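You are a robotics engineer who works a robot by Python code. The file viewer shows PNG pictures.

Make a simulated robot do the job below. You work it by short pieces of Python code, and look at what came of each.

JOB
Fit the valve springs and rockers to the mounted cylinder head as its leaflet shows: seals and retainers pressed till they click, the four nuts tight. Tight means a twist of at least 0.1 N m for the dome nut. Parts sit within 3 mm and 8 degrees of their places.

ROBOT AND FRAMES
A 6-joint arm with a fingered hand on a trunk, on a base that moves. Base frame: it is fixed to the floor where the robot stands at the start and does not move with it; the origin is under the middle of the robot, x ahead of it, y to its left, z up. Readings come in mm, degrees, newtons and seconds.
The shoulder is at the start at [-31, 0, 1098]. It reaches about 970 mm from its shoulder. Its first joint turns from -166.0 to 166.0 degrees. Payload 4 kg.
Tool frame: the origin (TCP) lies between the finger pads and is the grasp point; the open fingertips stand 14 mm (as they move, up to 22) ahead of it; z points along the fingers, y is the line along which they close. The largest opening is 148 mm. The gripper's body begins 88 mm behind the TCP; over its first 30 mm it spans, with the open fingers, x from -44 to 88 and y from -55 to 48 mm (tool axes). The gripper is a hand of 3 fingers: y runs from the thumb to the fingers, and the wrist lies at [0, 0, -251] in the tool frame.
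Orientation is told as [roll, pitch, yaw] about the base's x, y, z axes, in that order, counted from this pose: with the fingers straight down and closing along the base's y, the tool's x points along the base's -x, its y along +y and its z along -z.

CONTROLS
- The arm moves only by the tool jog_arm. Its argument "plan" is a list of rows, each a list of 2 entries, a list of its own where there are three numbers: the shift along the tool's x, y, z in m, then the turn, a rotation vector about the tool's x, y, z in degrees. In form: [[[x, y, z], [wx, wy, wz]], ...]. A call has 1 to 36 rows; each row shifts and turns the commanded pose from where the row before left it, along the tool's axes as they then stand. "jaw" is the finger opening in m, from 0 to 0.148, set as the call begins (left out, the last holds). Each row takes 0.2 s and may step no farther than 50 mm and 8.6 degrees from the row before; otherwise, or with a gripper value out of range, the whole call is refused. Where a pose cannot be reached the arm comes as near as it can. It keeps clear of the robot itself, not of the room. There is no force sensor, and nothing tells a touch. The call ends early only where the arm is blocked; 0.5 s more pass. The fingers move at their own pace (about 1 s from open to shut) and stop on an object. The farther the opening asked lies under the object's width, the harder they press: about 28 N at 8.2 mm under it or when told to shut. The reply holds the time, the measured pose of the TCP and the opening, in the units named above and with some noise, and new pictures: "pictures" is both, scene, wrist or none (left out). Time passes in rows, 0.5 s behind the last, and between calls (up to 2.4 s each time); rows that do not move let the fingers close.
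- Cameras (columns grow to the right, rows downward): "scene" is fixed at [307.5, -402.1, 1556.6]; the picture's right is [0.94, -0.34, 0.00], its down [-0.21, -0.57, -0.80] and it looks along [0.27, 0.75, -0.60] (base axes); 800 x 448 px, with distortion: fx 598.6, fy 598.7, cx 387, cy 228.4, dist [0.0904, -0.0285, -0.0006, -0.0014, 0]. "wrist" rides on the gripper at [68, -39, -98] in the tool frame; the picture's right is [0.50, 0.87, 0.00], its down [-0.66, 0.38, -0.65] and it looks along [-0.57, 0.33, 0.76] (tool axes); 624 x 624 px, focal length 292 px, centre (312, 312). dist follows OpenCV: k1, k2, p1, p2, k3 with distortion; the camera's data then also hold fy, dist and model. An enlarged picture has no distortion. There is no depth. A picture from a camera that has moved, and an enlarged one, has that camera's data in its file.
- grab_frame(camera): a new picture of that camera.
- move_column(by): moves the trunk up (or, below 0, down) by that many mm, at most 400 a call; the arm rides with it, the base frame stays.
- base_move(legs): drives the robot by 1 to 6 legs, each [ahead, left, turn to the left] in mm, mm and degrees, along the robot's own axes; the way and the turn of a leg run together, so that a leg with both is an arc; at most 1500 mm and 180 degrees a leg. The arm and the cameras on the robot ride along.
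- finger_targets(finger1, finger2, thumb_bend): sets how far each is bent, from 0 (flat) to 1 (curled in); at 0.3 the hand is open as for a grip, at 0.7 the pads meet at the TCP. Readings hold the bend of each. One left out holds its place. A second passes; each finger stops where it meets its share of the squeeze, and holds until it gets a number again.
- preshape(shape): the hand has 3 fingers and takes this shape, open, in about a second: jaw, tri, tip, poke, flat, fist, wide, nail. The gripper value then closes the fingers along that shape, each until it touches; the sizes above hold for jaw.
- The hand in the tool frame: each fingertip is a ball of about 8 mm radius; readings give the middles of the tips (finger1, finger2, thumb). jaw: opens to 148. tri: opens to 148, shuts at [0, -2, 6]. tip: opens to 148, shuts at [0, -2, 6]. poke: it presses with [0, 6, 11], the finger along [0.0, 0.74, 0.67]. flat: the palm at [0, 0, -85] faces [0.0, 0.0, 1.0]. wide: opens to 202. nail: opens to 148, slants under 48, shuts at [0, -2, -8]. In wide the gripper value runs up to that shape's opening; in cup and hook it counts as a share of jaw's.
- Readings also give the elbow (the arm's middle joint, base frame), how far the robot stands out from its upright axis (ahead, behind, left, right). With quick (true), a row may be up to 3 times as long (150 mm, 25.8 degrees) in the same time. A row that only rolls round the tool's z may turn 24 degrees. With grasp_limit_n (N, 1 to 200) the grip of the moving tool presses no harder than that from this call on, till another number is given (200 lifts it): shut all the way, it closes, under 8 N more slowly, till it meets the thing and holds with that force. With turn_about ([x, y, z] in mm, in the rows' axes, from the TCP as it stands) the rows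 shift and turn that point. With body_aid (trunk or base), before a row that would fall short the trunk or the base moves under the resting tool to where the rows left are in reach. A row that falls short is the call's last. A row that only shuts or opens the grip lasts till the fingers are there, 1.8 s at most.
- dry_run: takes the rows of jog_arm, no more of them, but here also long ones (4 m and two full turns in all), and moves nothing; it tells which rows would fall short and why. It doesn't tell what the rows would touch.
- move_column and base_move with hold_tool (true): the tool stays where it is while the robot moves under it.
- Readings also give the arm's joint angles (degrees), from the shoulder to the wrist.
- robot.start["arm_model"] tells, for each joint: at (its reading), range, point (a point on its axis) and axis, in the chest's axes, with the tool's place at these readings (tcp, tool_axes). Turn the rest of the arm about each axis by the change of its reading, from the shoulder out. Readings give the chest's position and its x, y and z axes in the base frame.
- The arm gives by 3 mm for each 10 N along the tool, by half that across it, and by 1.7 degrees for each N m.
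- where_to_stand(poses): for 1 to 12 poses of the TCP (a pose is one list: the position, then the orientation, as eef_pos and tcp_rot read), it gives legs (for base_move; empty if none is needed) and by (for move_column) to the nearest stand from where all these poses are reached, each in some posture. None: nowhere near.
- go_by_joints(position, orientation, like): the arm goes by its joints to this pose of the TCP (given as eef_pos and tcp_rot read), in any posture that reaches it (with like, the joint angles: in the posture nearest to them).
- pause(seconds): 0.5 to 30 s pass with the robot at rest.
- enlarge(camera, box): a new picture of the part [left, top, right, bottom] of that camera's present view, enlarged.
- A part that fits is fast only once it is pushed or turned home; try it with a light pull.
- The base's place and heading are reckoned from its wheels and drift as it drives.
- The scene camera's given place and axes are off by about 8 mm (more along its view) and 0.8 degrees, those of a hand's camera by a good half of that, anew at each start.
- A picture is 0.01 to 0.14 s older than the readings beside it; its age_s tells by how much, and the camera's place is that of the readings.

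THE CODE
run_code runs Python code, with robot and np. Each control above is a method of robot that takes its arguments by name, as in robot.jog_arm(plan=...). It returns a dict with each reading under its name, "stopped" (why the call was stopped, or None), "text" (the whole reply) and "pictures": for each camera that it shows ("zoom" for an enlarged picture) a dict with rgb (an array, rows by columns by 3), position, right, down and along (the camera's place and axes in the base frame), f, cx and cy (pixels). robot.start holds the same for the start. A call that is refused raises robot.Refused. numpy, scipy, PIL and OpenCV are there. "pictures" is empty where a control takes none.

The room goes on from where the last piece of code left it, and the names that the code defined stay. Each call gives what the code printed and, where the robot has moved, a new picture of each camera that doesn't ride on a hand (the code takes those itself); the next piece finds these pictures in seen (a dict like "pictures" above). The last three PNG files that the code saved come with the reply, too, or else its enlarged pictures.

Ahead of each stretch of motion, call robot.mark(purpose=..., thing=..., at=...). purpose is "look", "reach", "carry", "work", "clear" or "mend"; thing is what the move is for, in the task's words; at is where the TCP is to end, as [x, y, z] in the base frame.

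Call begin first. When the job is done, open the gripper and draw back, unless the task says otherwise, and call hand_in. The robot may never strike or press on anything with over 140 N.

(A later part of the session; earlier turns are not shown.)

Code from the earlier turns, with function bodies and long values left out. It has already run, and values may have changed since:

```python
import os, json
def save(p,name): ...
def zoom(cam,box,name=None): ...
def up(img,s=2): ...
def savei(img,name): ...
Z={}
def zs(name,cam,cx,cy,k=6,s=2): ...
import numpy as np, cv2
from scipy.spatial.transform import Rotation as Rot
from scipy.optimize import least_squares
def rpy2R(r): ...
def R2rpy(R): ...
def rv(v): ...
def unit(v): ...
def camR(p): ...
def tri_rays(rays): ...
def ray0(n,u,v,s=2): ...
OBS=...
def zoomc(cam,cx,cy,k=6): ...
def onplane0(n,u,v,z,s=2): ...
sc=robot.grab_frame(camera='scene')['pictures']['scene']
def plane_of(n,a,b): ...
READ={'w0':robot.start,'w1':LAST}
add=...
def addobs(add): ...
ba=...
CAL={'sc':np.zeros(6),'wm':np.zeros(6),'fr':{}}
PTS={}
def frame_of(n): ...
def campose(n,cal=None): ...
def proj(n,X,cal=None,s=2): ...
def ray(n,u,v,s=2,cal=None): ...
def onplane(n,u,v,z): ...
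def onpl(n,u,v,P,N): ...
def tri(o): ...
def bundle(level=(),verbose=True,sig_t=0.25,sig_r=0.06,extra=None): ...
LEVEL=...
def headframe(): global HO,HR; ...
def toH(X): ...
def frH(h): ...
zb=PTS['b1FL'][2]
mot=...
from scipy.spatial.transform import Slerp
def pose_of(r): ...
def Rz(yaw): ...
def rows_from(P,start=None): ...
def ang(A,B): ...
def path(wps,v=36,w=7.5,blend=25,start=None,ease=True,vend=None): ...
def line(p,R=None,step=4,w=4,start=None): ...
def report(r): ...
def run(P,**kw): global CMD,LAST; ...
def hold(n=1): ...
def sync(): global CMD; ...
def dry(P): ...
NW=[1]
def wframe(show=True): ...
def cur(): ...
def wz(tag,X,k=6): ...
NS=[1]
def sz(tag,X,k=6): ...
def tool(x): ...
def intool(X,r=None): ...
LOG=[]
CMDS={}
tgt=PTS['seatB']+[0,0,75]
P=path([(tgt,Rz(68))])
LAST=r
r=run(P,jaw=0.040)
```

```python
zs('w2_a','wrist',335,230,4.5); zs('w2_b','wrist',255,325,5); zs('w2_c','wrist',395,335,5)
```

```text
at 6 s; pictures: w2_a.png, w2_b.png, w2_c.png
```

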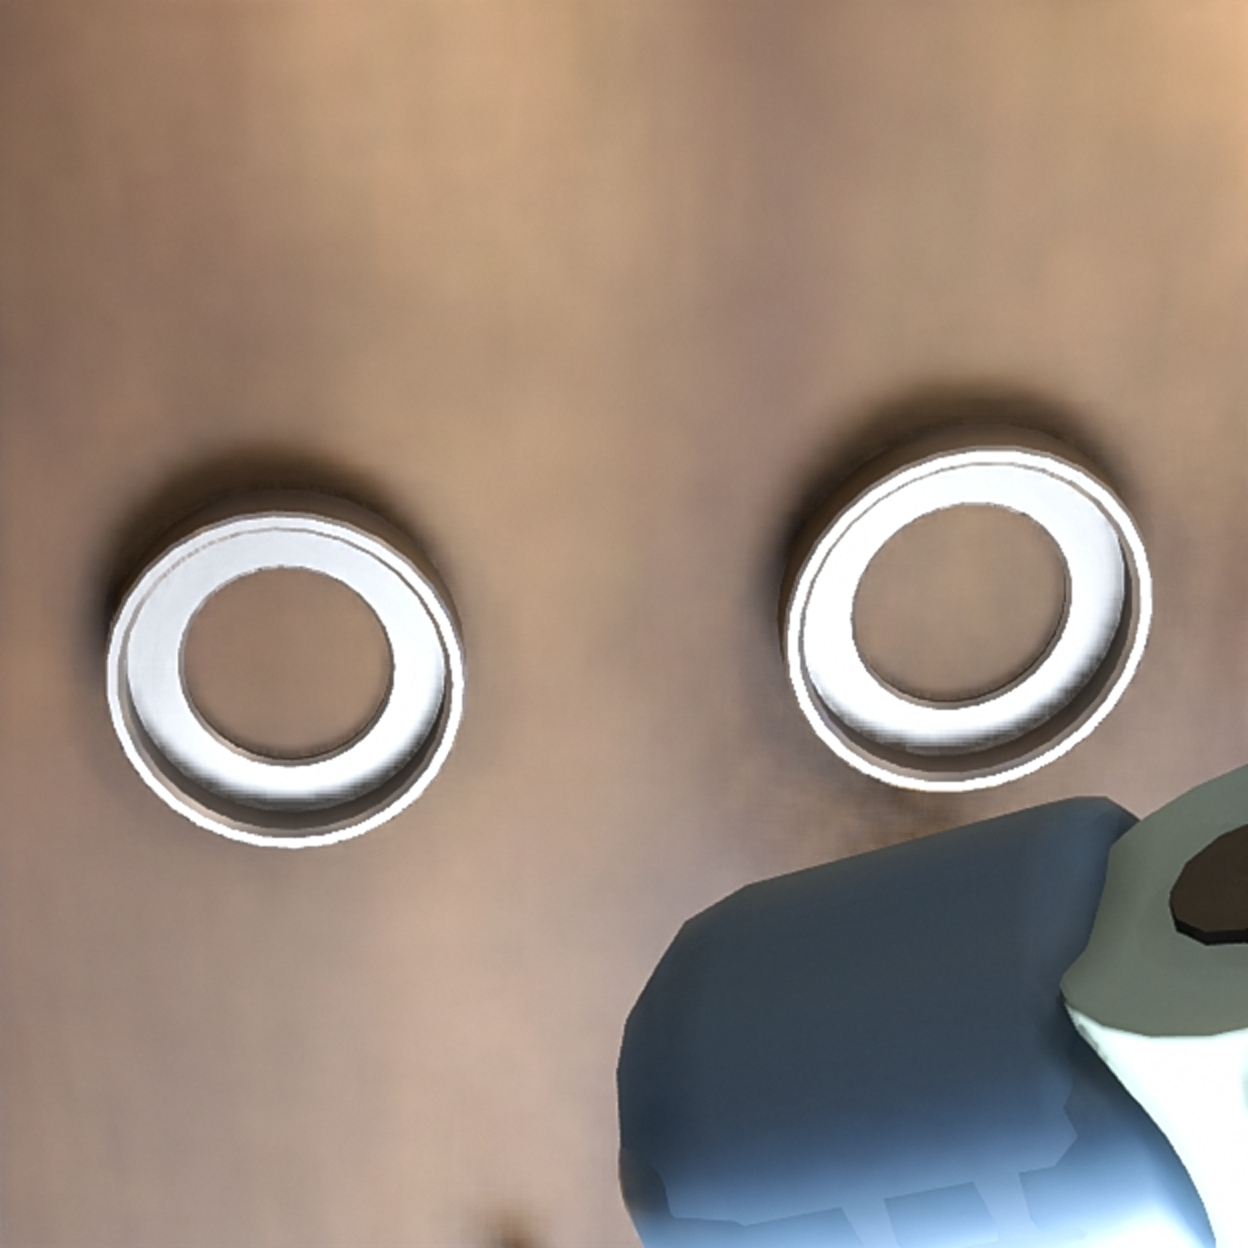

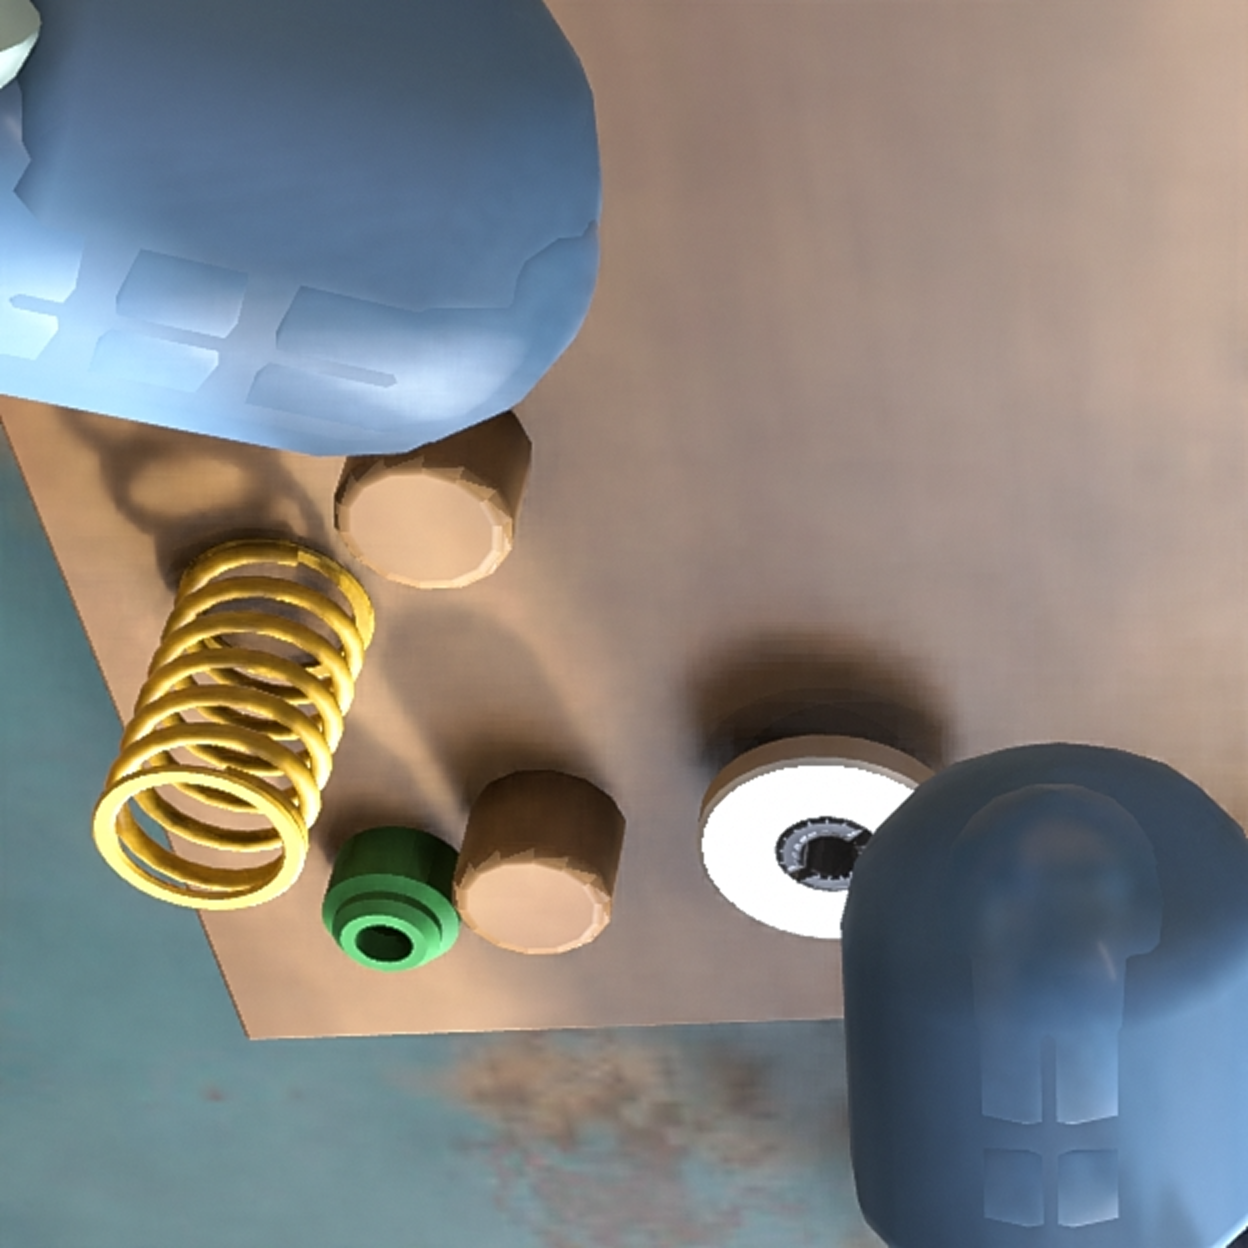

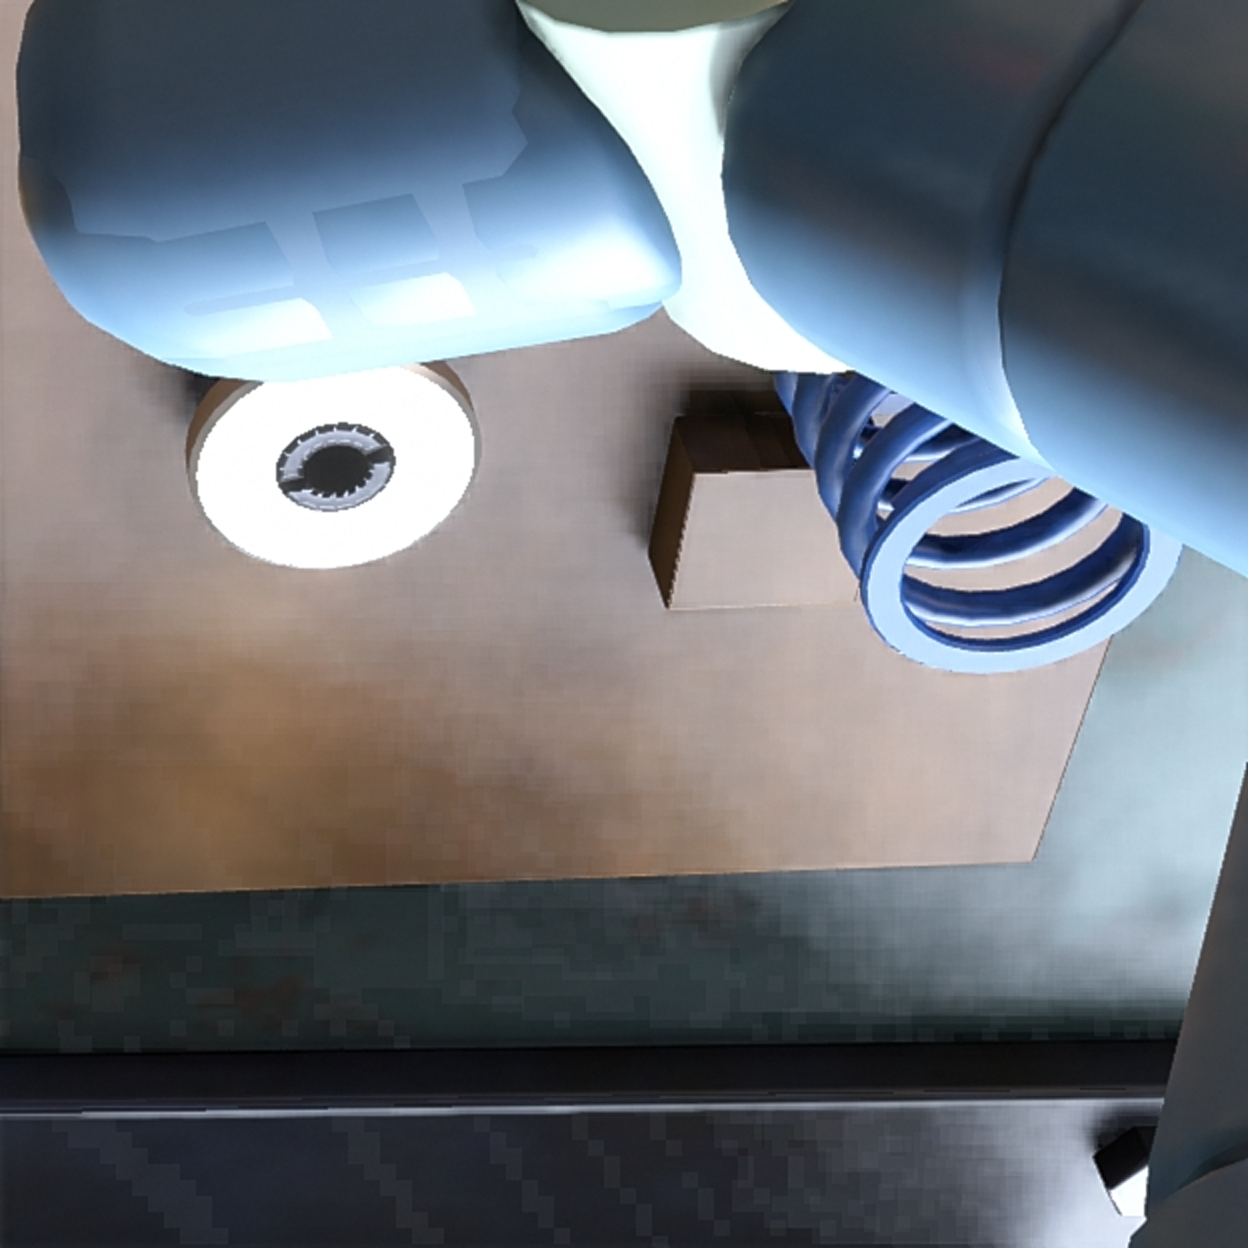

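```python
more=r'''
def basis(N):
    N=unit(N); a=unit(np.cross(N,[1,0,0.]) if abs(N[0])<.9 else np.cross(N,[0,1.,0])); return a,np.cross(N,a)
def circle(C,r,N=(0,0,1),n=180):
    a,b=basis(N); t=np.linspace(0,2*np.pi,n); return np.asarray(C)+r*(np.outer(np.cos(t),a)+np.outer(np.sin(t),b))
def bbc(n,bb,P0,N=(0,0,1),quiet=False):
    """circle in the plane (P0,N) whose picture has the box l,r,t,b; gives the centre's pixel"""
    N=unit(N); a,b=basis(N); bb=np.array([np.nan if x is None else x for x in bb],float); ok=~np.isnan(bb)
    C0=onpl(n,(bb[0]+bb[1])/2,(bb[2]+bb[3])/2,P0,N) if ok.all() else np.asarray(P0,float)
    def f(x):
        q=proj(n,circle(C0+x[0]*a+x[1]*b,x[2],N)); return (np.array([q[:,0].min(),q[:,0].max(),q[:,1].min(),q[:,1].max()])-bb)[ok]
    s=least_squares(f,[0,0,6.]); C=C0+s.x[0]*a+s.x[1]*b
    if not quiet: print(n,'centre',C,'dia %.2f'%(2*abs(s.x[2])),'res',s.fun.round(1))
    bbc.C=C; bbc.d=2*abs(s.x[2])
    return tuple(proj(n,C))
def overlay(n,items,name=None,s=2):
    im=up(Z[n]['rgb'],s).copy()
    for it in items:
        P,col=it[0],it[1]; P=np.asarray(P,float); q=proj(n,P,s=s)-.5
        if P.ndim==1: cv2.drawMarker(im,tuple(int(round(t)) for t in q),col,cv2.MARKER_CROSS,14,1)
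        else: cv2.polylines(im,[np.round(q*16).astype(np.int32)],False,col,1,cv2.LINE_AA,4)
    savei(im,(name or n)+'.png'); return im
RED=(255,0,0);GRN=(0,255,0);CYA=(0,255,255);MAG=(255,0,255)
'''
open('more.py','w').write(more); exec(more)
addobs({'w2_a':{'seatB':bbc('w2_a',(108,464,513,848),PTS['seatB']),'seatA':bbc('w2_a',(786,1152,449,792),PTS['seatA'])},
 'w2_b':{'yelB':bbc('w2_b',(94,307,769,910),PTS['yelB']),'sealB':(384,943),'b1FL':(248,1039),'peg4':(533,907),'peg3':(423,532)},
 'w2_c':{'retA':(336,467),'b1NL':(1033,860)},'w2':{}})
zs('w2_d','wrist',130,150,6); zs('w2_e','wrist',515,130,6); zs('w2_f','wrist',203,200,6)
```

```text
w2_a centre [751.58  72.15 828.21] dia 25.18 res [-1.3  1.3  1.4 -1.5]
w2_a centre [705.16  61.52 828.19] dia 25.21 res [-0.3  0.3  0.3 -0.3]
w2_b centre [805.45 156.64 851.1 ] dia 15.41 res [ 0.1 -0.1 -0.2  0.2]
at 6 s; pictures: w2_d.png, w2_e.png, w2_f.png
```

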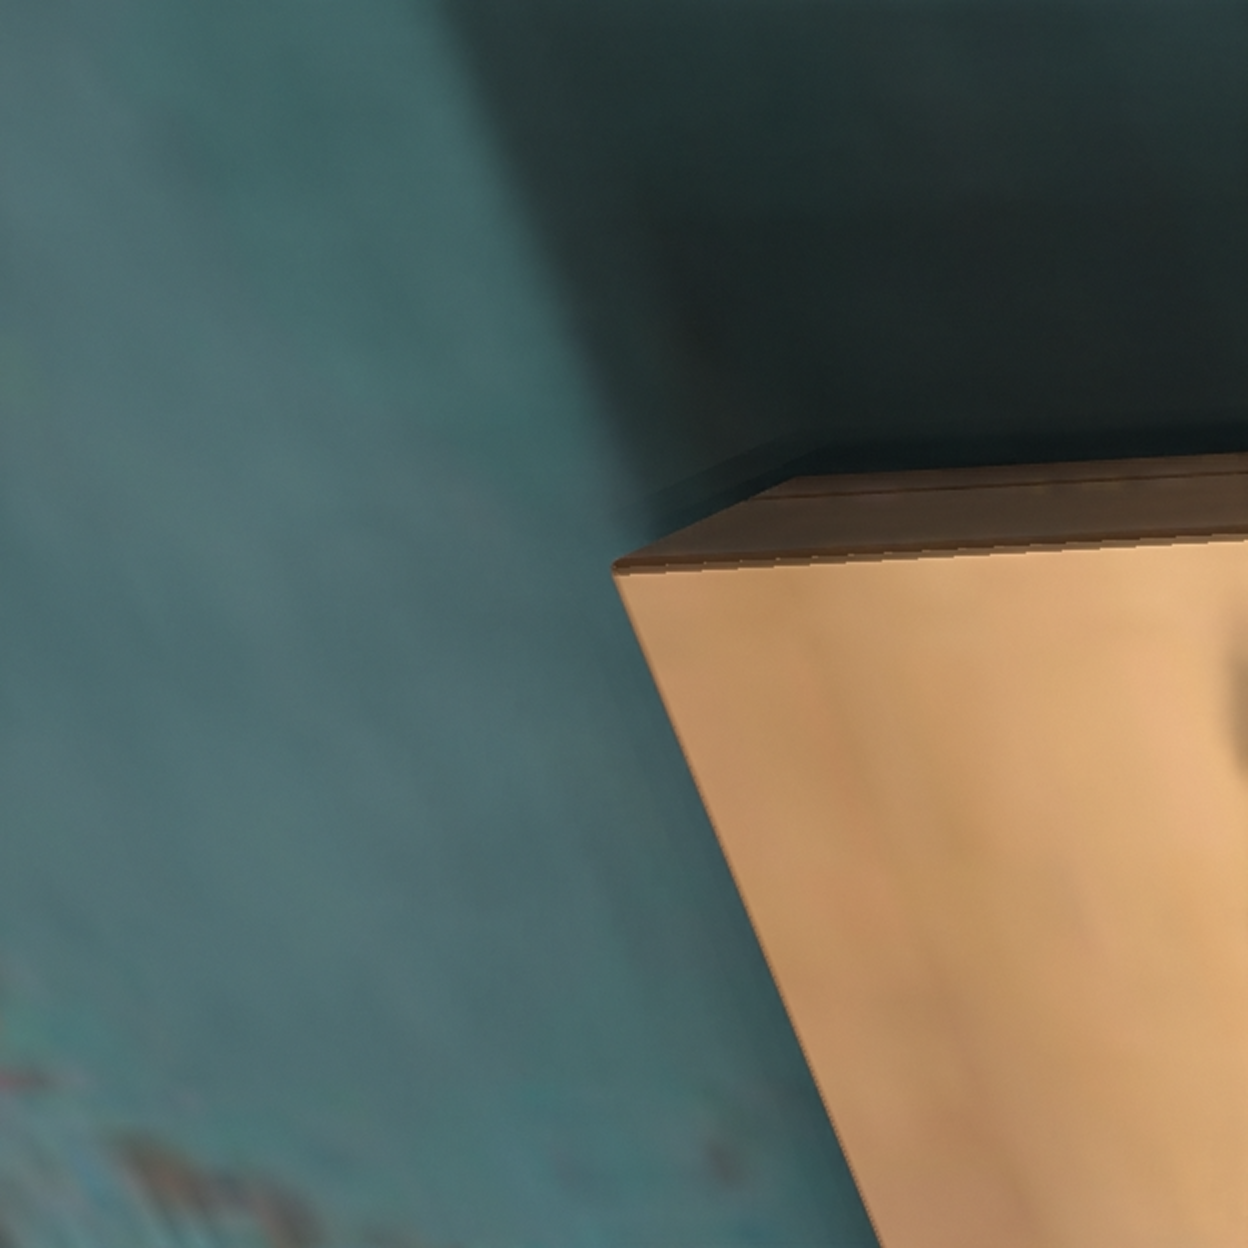

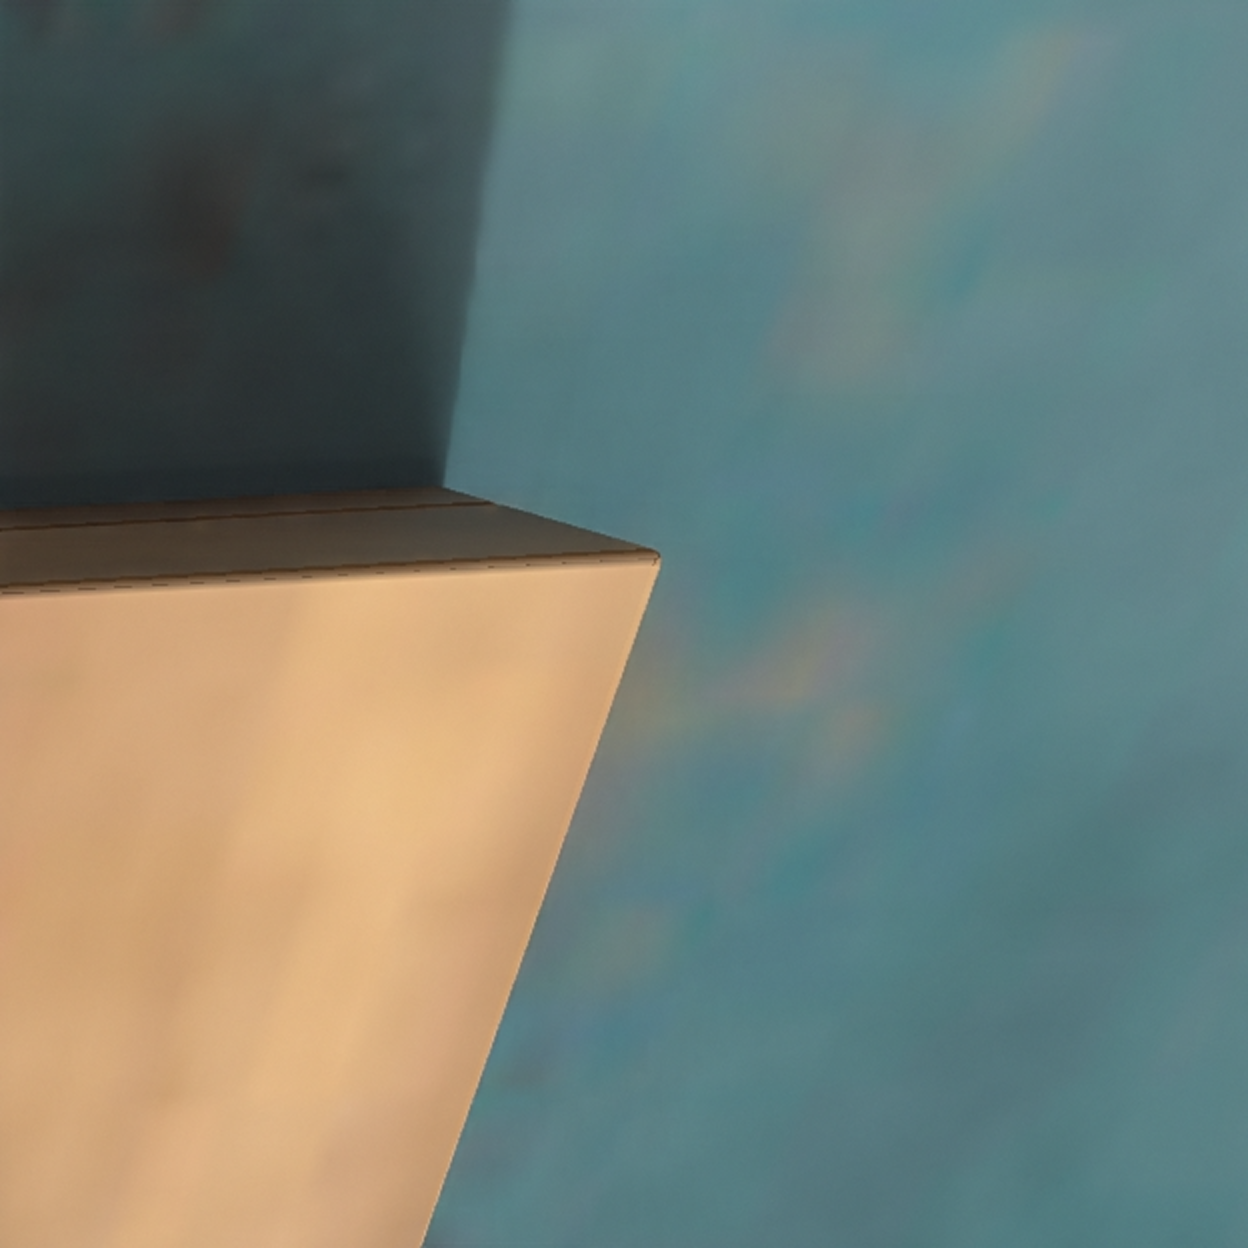

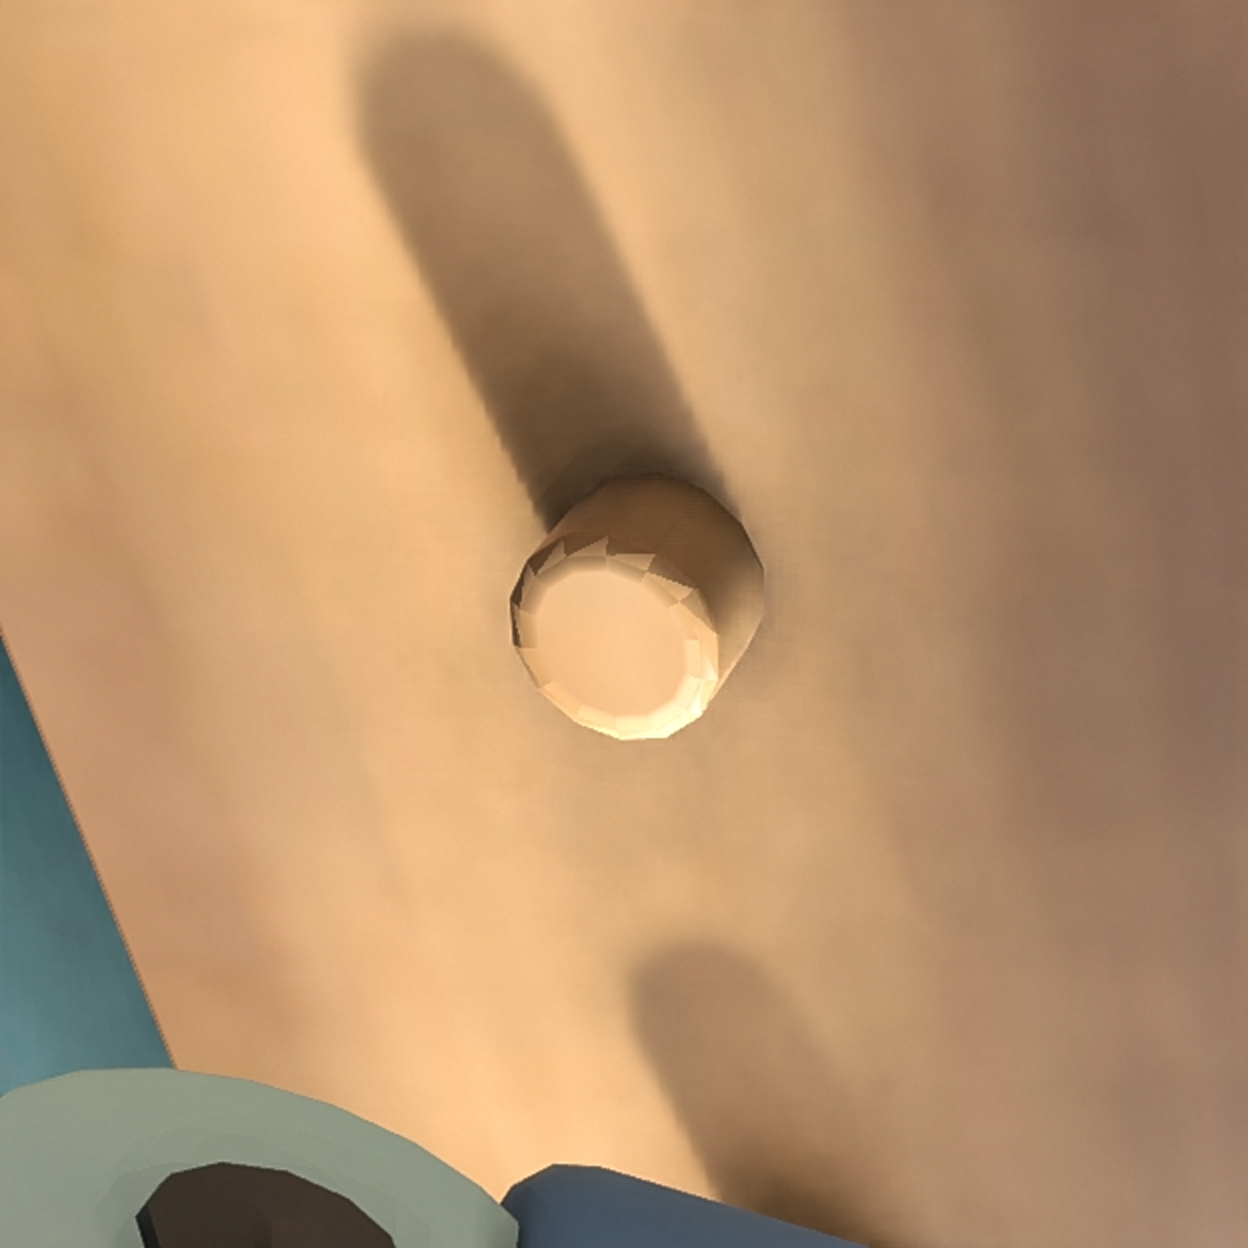

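```python
addobs({'w2_d':{'b1FR':(613,572)},'w2_e':{'b1NR':(660,557)},'w2_f':{'peg1':(610,642)}})
for f in ['w2_d','w2_e','w2_f']: os.remove(f+'.png')
bundle(LEVEL); headframe()
# knuckles in the tool frame (nail, 40 mm)
for nm,o in {'thumb dip':{'w2':(346,504),'s2_hand':(1132,547)},'thumb pip':{'w2':(126,575),'s2_hand':(1240,440)},'f1 pip':{'w2':(1016,582),'s2_hand':(803,632)},'f1 dip':{'w2':(811,516),'s2_hand':(803,686)}}.items():
    X,e=tri(o); print(nm,intool(X),e)
```

```text
cost 55.6 n 139
sc [ 0.24  0.98 -0.93  1.58 -7.97  7.99] [0.11 0.27 0.21 3.9  2.69 3.28]
wm [ 0.07  0.39 -0.11  8.17 -1.28 -0.19] [0.08 0.22 0.25 1.64 2.1  2.31]
w0 [ 0.06  0.02  0.09  0.52 -0.65  0.24]
w1 [-0.03 -0.    0.03  0.    0.03 -0.07]
w2 [ 0.   -0.   -0.03 -0.   -0.03  0.01]
studNR [593.65 287.47 981.41] [0.8  0.97 3.05] {}
studNL [581.66 366.68 981.4 ] [1.12 1.12 3.05] {}
studFR [667.62 298.56 981.4 ] [0.91 0.94 3.05] {}
studFL [655.54 377.99 981.4 ] [1.22 1.08 3.05] {}
stemR [632.81 277.41 951.62] [0.85 0.99 3.09] {}
stemL [616.13 387.36 951.45] [1.32 1.51 3.21] {}
earNL [532.14 373.54 925.73] [1.28 1.99 3.35] {}
earNR [549.62 260.63 924.15] [0.7  1.05 3.09] {}
earFR [705.85 295.85 924.97] [1.02 1.08 3.09] {}
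star [660.71 339.3  971.17] [1.14 1.21 3.11] {}
bossR [643.1  311.42 955.03] [0.96 1.02 3.08] {}
bossL [636.11 356.93 955.02] [1.14 1.11 3.08] {}
seatA [695.93  61.63 822.25] [1.18 0.88 3.01] {}
seatB [743.85  72.87 822.29] [1.17 1.   3.01] {}
blueA [649.47  72.53 848.47] [1.1  0.81 3.04] {}
blueB [639.11 117.64 848.48] [0.91 0.78 3.04] {}
yelA [686.62  94.29 845.08] [1.03 0.84 3.01] {}
yelB [799.35 161.52 845.09] [0.97 1.17 3.01] {}
retA [682.31 133.18 827.45] [0.89 0.79 3.01] {}
retB [751.66 176.29 827.47] [0.91 0.98 3.01] {}
sealA [808.66 122.25 827.24] [1.11 1.24 3.02] {}
sealB [790.19 193.41 827.2 ] [0.91 1.15 3.01] {}
b1FL [806.03 220.41 818.08] [0.94 1.19 3.01] {}
peg1 [801.52  55.49 827.83] [1.31 1.24 3.03] {}
peg2 [793.21  98.75 827.86] [1.18 1.19 3.03] {}
peg3 [784.95 142.04 828.44] [0.99 1.12 3.01] {}
peg4 [776.81 185.36 828.42] [0.9  1.08 3.01] {}
b1NR [634.97  -4.98 818.04] [1.46 0.91 3.01] {}
b1NL [599.76 181.36 818.12] [0.71 0.78 3.01] {}
b1FR [840.75  33.82 818.11] [1.44 1.41 3.01] {}
guideR [631.64 287.98 927.83] [1.08 1.31 3.28] {'s0_head': [-3.0, 9.0], 'w1_head': [0.0, 5.0], 'w0_head': [-1.0, 3.0]}
stepR [630.26 291.46 919.18] [0.99 1.21 3.25] {'s0_head': [-1.0, 5.0], 'w0_head': [1.0, 4.0]}
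padR [630.16 292.71 917.01] [0.93 1.11 3.17] {'w0_head': [1.0, 3.0]}
head [624.62 332.68 981.4 ] 8.622539475787397
thumb dip [  9.72 -49.94 -12.44] [0.34, 0.34]
thumb pip [ 16.12 -60.6  -47.55] [1.13, 1.13]
f1 pip [ 61.35  23.23 -44.32] [0.27, 0.27]
f1 dip [ 46.79  15.59 -14.39] [0.08, 0.08]
at 6 s; pictures: none, as the robot has not moved
```

```python
sync()
tgt=PTS['seatB']+[0,0,42]
robot.mark(purpose='reach',thing='spring seat',at=tgt.tolist())
r=robot.preshape(shape='jaw'); LAST=r; print(r['eef_pos'],r['tcp_rot'])
r=run(hold(2)+line(tgt,Rz(68),step=10),jaw=0.036); print(r['fingertips'],r['bend'])
wframe(); sz('hand',tool([0,0,-15]),5)
```

```text
[743.0, 66.6, 902.4] [0.0, 0.2, 68.3]
t 10.4 pos [745.9  72.3 865.9] rot [0.2, -0.1, 68.2] grip 35.5 | meas-cmd (tool) [-0.24 -2.12 -1.61] [-0.2 -0.1 -0.2] stopped None
[[22.5, 13.2, 5.6], [-22.3, 13.1, 6.0], [0.7, -25.4, 5.6]] [0.61, 0.6, 0.61]
frame w3
s3_hand
at 10 s; pictures: scene, w3.png, s3_hand.png
```

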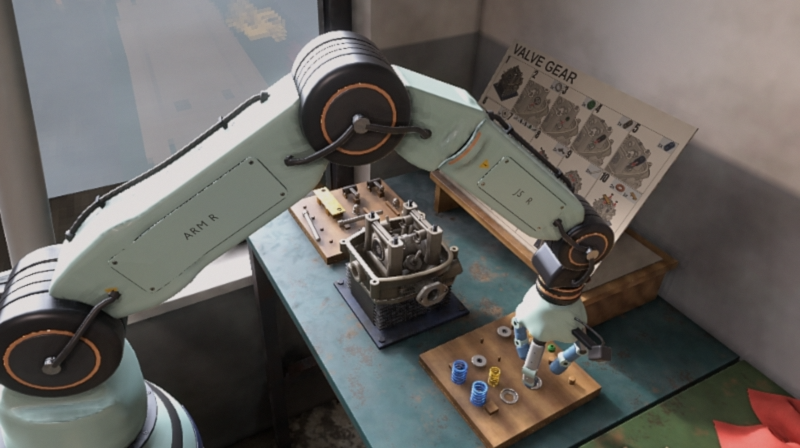

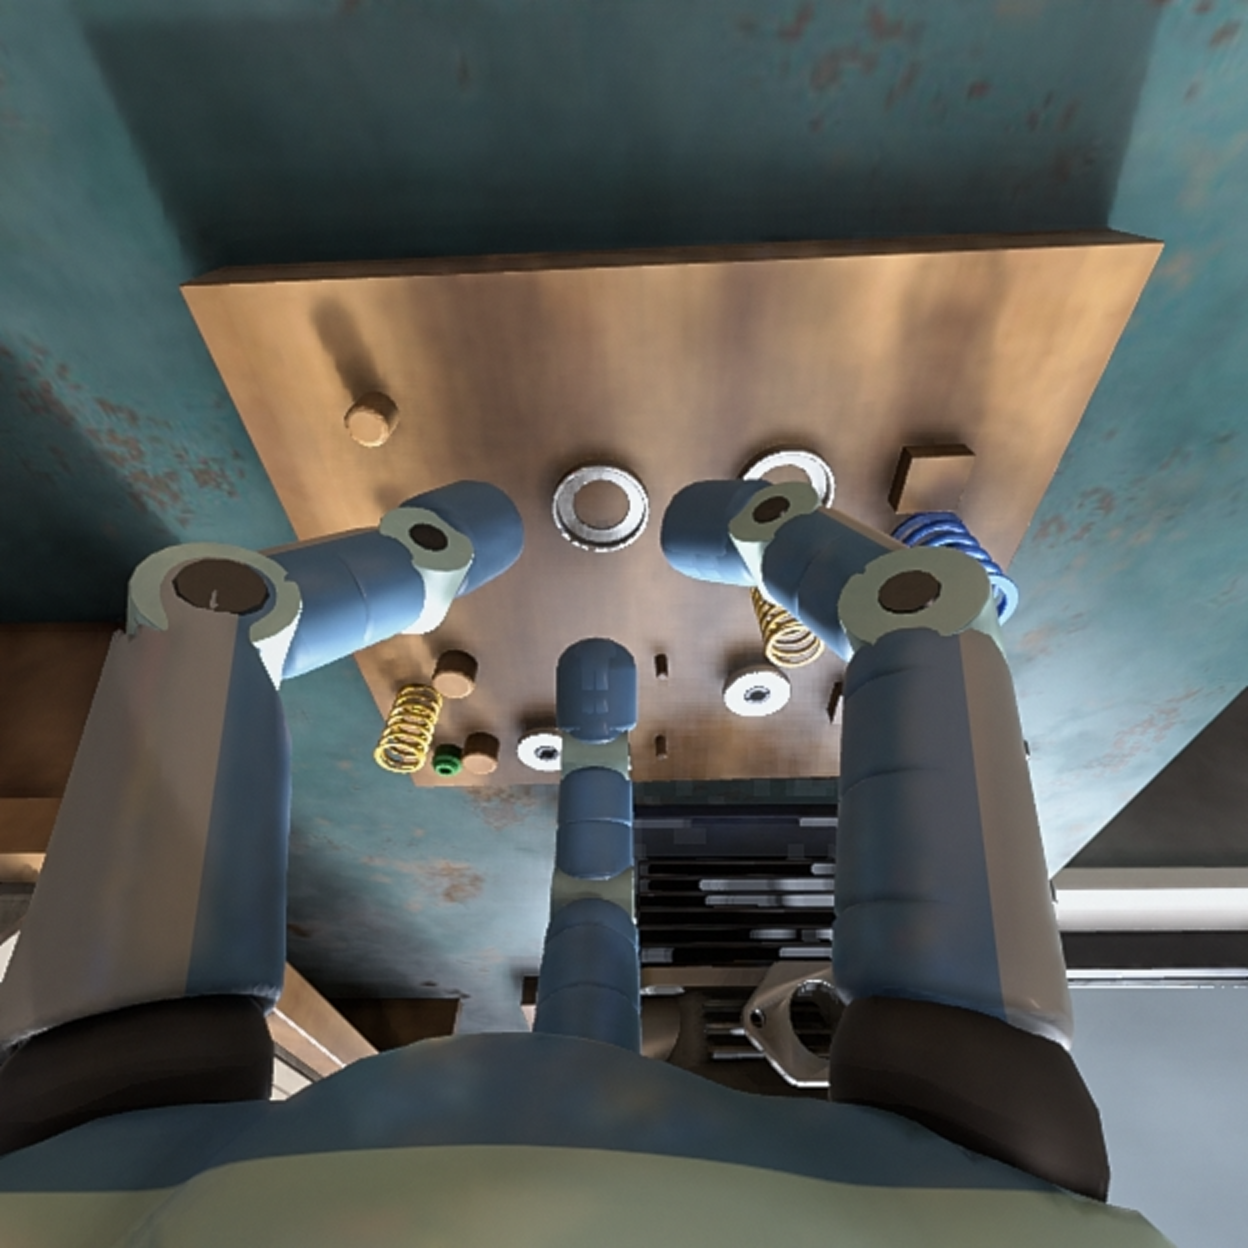

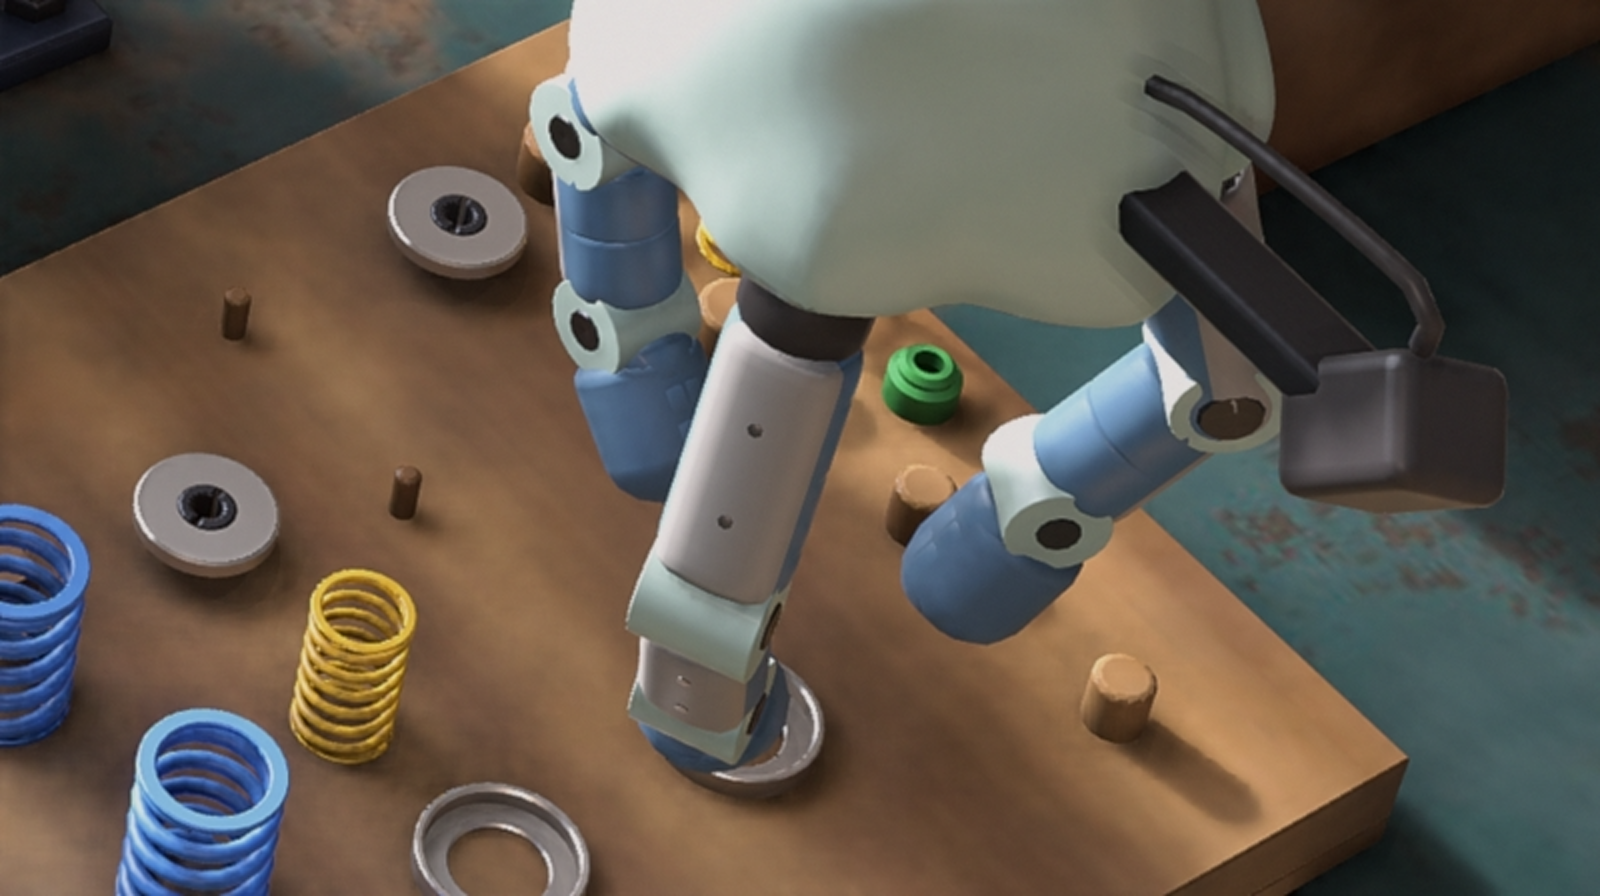

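```python
for nm,o in {'thumb dip':{'w3':(428,537),'s3_hand':(1058,535)},'thumb pip':{'w3':(220,587),'s3_hand':(1231,418)},'f1 pip':{'w3':(908,591),'s3_hand':(772,628)},'f1 dip':{'w3':(771,509),'s3_hand':(757,714)}}.items():
    X,e=tri(o); print(nm,intool(X),e)
for k in ['seatB','b1NR','b1FR','b1FL','retA','sealB']: print(k,proj('w3',PTS[k]))
# true commanded pose, without the sync
pm,Rm=np.array([742.8,66.2,902.1]),rpy2R([0.1,0.2,67.8]); p0,R0_=LOG[0][0]
CMD=(p0+R0_@Rm.T@(CMD[0]-pm),R0_@Rm.T@CMD[1]); report(LAST)
zs('w3_a','wrist',300,270,4.5)
```

```text
thumb dip [ 12.16 -33.87 -13.76] [0.32, 0.32]
thumb pip [  9.24 -54.36 -37.36] [0.44, 0.44]
f1 pip [ 53.73  19.88 -39.76] [0.29, 0.29]
f1 dip [43.21 14.76 -8.46] [0.27, 0.27]
seatB [595.65 512.71]
b1NR [1155.75  246.28]
b1FR [174.61 289.4 ]
b1FL [412.56 786.87]
retA [752.91 696.44]
sealB [441.75 771.44]
t 10.4 pos [745.9  72.3 865.9] rot [0.2, -0.1, 68.2] grip 35.5 | meas-cmd (tool) [-0.65  1.15 -0.48] [-0.3  0.1  0. ] stopped None
at 10 s; pictures: w3_a.png
```

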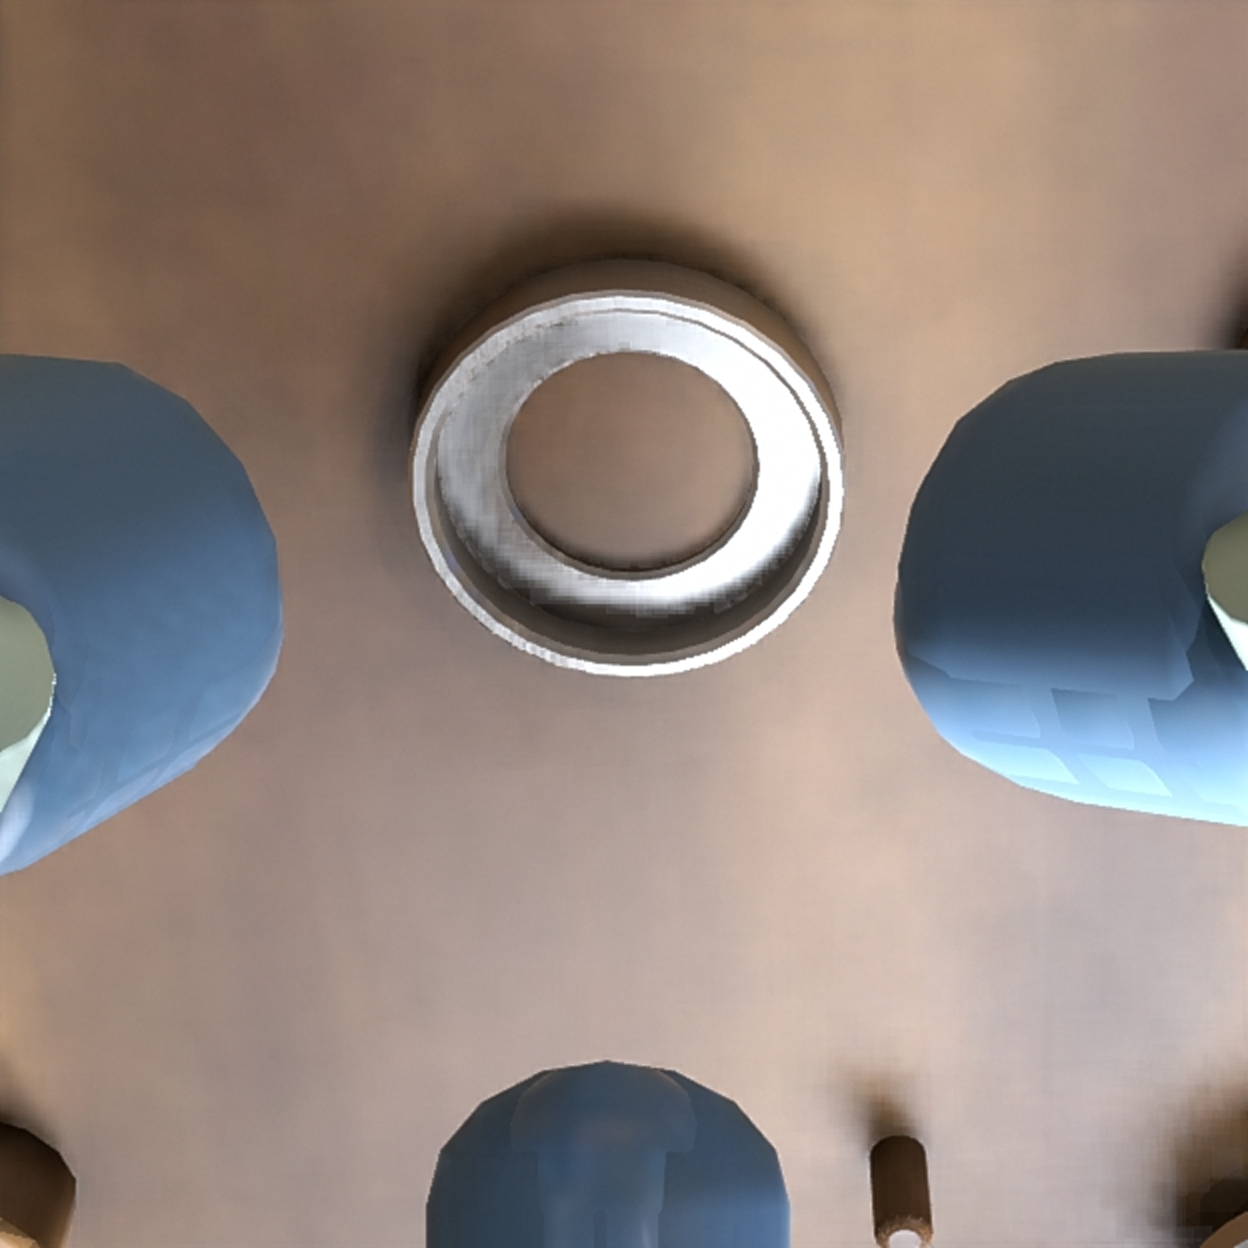

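```python
addobs({'w3_a':{'seatB':bbc('w3_a',(413,845,290,677),PTS['seatB'])}})
def autocorner(n,k,win=14):
    g=cv2.cvtColor(up(Z[n]['rgb']),cv2.COLOR_RGB2GRAY).astype(np.float32); q=np.array([[OBS[k][n]]],np.float32)-.5
    return cv2.cornerSubPix(g,q,(win,win),(-1,-1),(3,40,.01))[0,0]+.5
def multi(n,items,k=6,size=300,cols=4):
    """small enlarged crops around predicted points, in one sheet; crop coordinates are kept"""
    tiles=[]; multi.off={}
    for i,(nm,X) in enumerate(items):
        tag=cur()+'_m'+nm if n=='wrist' else 's%d_m%s'%(NS[0],nm)
        uv=proj(cur() if n=='wrist' else 's_full',X,s=1); Z[tag]=zoomc(n,uv[0],uv[1],k)
        im=up(Z[tag]['rgb']); q=proj(tag,X); x0=int(np.clip(q[0]-size/2,0,im.shape[1]-size)); y0=int(np.clip(q[1]-size/2,0,im.shape[0]-size))
        t=im[y0:y0+size,x0:x0+size].copy(); cv2.drawMarker(t,(int(q[0]-x0),int(q[1]-y0)),RED,cv2.MARKER_CROSS,8,1); cv2.putText(t,nm,(3,14),0,.5,(255,255,0),1)
        tiles.append(t); multi.off[nm]=(tag,x0-(i%cols)*size,y0-(i//cols)*size)
    while len(tiles)%cols and len(tiles)>cols: tiles.append(np.zeros_like(tiles[0]))
    savei(np.vstack([np.hstack(tiles[i:i+cols]) for i in range(0,len(tiles),cols)]),'multi.png')
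def madd(d):
    for nm,(u,v) in d.items():
        tag,x0,y0=multi.off[nm]; OBS.setdefault(nm,{})[tag]=(u+x0,v+y0)
multi('wrist',[(k,PTS[k]) for k in ['b1NR','b1FR','b1FL','retA','sealB','retB','peg1','peg4']])
```

```text
w3_a centre [742.42  72.15 822.29] dia 26.19 res [-1.5  1.5  1.6 -1.8]
at 10 s; pictures: multi.png
```

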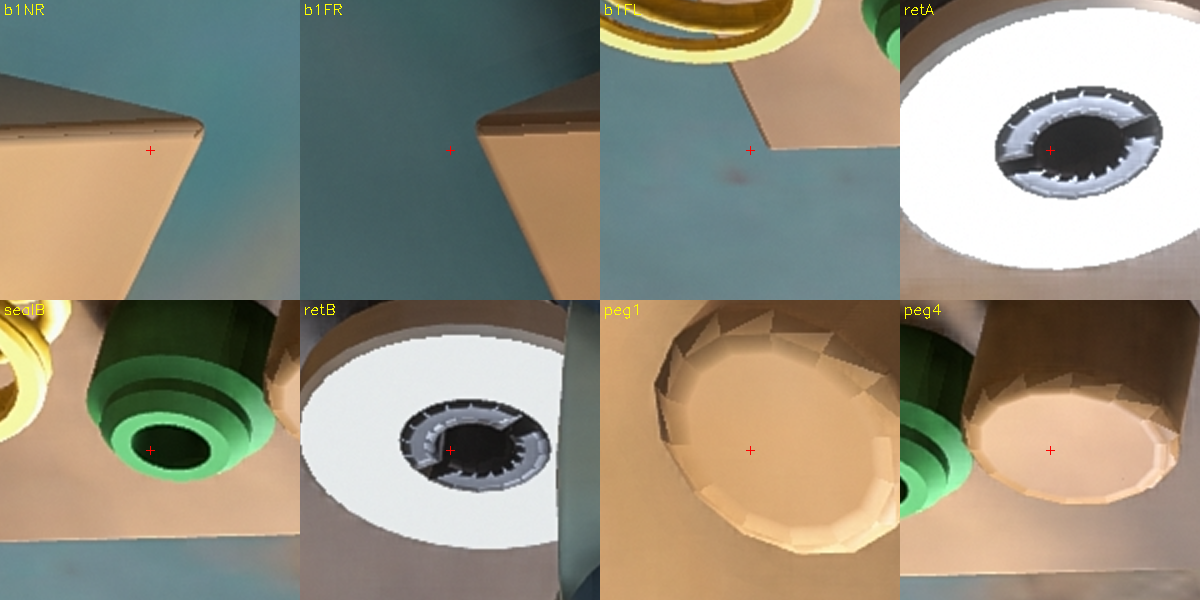

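```python
madd({'b1NR':(204,128),'b1FR':(477,128),'b1FL':(771,149),'retA':(1079,142),'sealB':(171,446),'retB':(475,445),'peg1':(781,437),'peg4':(1072,447)})
bundle(LEVEL,sig_t=0.7,sig_r=0.12); headframe()
for nm,o in {'thumb dip':{'w3':(428,537),'s3_hand':(1058,535)},'thumb pip':{'w3':(220,587),'s3_hand':(1231,418)},'f1 pip':{'w3':(908,591),'s3_hand':(772,628)},'f1 dip':{'w3':(771,509),'s3_hand':(757,714)}}.items():
    X,e=tri(o); print(nm,intool(X),e)
```

```text
cost 58.2 n 157
sc [ 0.2   0.95 -0.92  2.49 -7.61  7.68] [0.12 0.27 0.21 3.99 3.02 3.35]
wm [ 0.09  0.42 -0.08  7.53 -1.25 -0.07] [0.08 0.22 0.26 1.85 2.21 2.37]
w0 [ 0.03  0.02  0.1   0.9  -0.43  0.13]
w1 [-0.08 -0.01  0.05  0.    0.25 -0.37]
w2 [ 0.01 -0.03 -0.03 -0.81 -0.57  0.08]
w3 [ 0.01  0.05 -0.    0.75  0.34 -0.02]
studNR [593.61 286.51 981.61] [1.17 1.31 3.08] {}
studNL [581.63 365.55 981.6 ] [1.41 1.48 3.08] {}
studFR [667.43 297.56 981.6 ] [1.27 1.3  3.08] {}
studFL [655.34 376.81 981.6 ] [1.52 1.47 3.08] {}
stemR [632.72 276.49 951.82] [1.21 1.32 3.13] {}
stemL [615.99 386.13 951.73] [1.6  1.81 3.24] {}
earNL [532.13 372.32 926.11] [1.55 2.22 3.39] {}
earNR [549.67 259.75 924.42] [1.09 1.35 3.14] {}
earFR [705.62 294.92 925.16] [1.38 1.39 3.13] {}
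star [660.52 338.22 971.36] [1.45 1.52 3.14] {}
bossR [642.95 310.41 955.26] [1.31 1.36 3.11] {}
bossL [635.97 355.82 955.25] [1.45 1.46 3.12] {}
seatA [695.79  61.13 822.56] [1.5  1.24 3.08] {}
seatB [743.61  72.37 822.62] [1.53 1.32 3.08] {}
blueA [649.41  72.01 848.74] [1.41 1.18 3.1 ] {}
blueB [639.06 117.05 848.75] [1.27 1.15 3.1 ] {}
yelA [686.54  93.78 845.27] [1.37 1.2  3.07] {}
yelB [799.08 160.9  845.27] [1.43 1.46 3.07] {}
retA [682.2  132.58 827.68] [1.29 1.15 3.07] {}
retB [751.35 175.56 827.69] [1.33 1.29 3.07] {}
sealA [808.39 121.71 827.4 ] [1.53 1.51 3.08] {}
sealB [789.95 192.77 827.35] [1.38 1.44 3.08] {}
b1FL [805.61 219.62 818.39] [1.43 1.49 3.08] {}
peg1 [801.23  55.01 828.1 ] [1.68 1.53 3.09] {}
peg2 [792.91  98.2  828.12] [1.58 1.48 3.1 ] {}
peg3 [784.69 141.44 828.66] [1.43 1.41 3.08] {}
peg4 [776.55 184.71 828.65] [1.36 1.38 3.07] {}
b1NR [634.92  -5.34 818.35] [1.71 1.29 3.08] {}
b1NL [599.78 180.7  818.43] [1.15 1.14 3.08] {}
b1FR [840.35  33.29 818.41] [1.83 1.68 3.08] {}
guideR [631.53 287.04 928.08] [1.4  1.57 3.32] {'s0_head': [-3.0, 9.0], 'w1_head': [0.0, 5.0], 'w0_head': [-1.0, 3.0]}
stepR [630.15 290.52 919.43] [1.32 1.49 3.29] {'s0_head': [-1.0, 5.0], 'w0_head': [1.0, 4.0]}
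padR [630.05 291.77 917.26] [1.28 1.4  3.21] {'w0_head': [1.0, 3.0]}
head [624.5  331.61 981.6 ] 8.624310737482979
thumb dip [  9.65 -34.97 -10.97] [0.01, 0.01]
thumb pip [ 10.42 -54.32 -38.73] [0.07, 0.07]
f1 pip [ 52.75  19.49 -38.78] [0.05, 0.05]
f1 dip [42.08 14.31 -7.13] [0.01, 0.01]
at 10 s; pictures: none, as the robot has not moved
```

```python
def truepose(fr):
    """tool pose of a frame as the adjustment has it"""
    p,R=pose_of(READ[fr]); f=CAL['fr'].get(fr)
    if f is None: return p,R
    o=np.array(Z[fr]['position']); o=o+camR(Z[fr])@CAL['wm'][3:]; Q=rv(f[:3])
    return o+f[3:]+Q@(p-o),Q@R
def ballsil(n,C,r=8):
    o,_=campose(n); d=C-o; D=np.linalg.norm(d); d/=D
    return circle(C-d*r*r/D,r*np.sqrt(1-r*r/D/D),d)
def tipsW(fr): p,R=truepose(fr); return [p+R@np.array(t) for t in READ[fr]['fingertips']]
overlay('w3_a',[(ballsil('w3_a',C),RED) for C in tipsW('w3')])
overlay('s3_hand',[(ballsil('s3_hand',C),RED) for C in tipsW('w3')])
```

```text
at 10 s; pictures: w3_a.png, s3_hand.png
```

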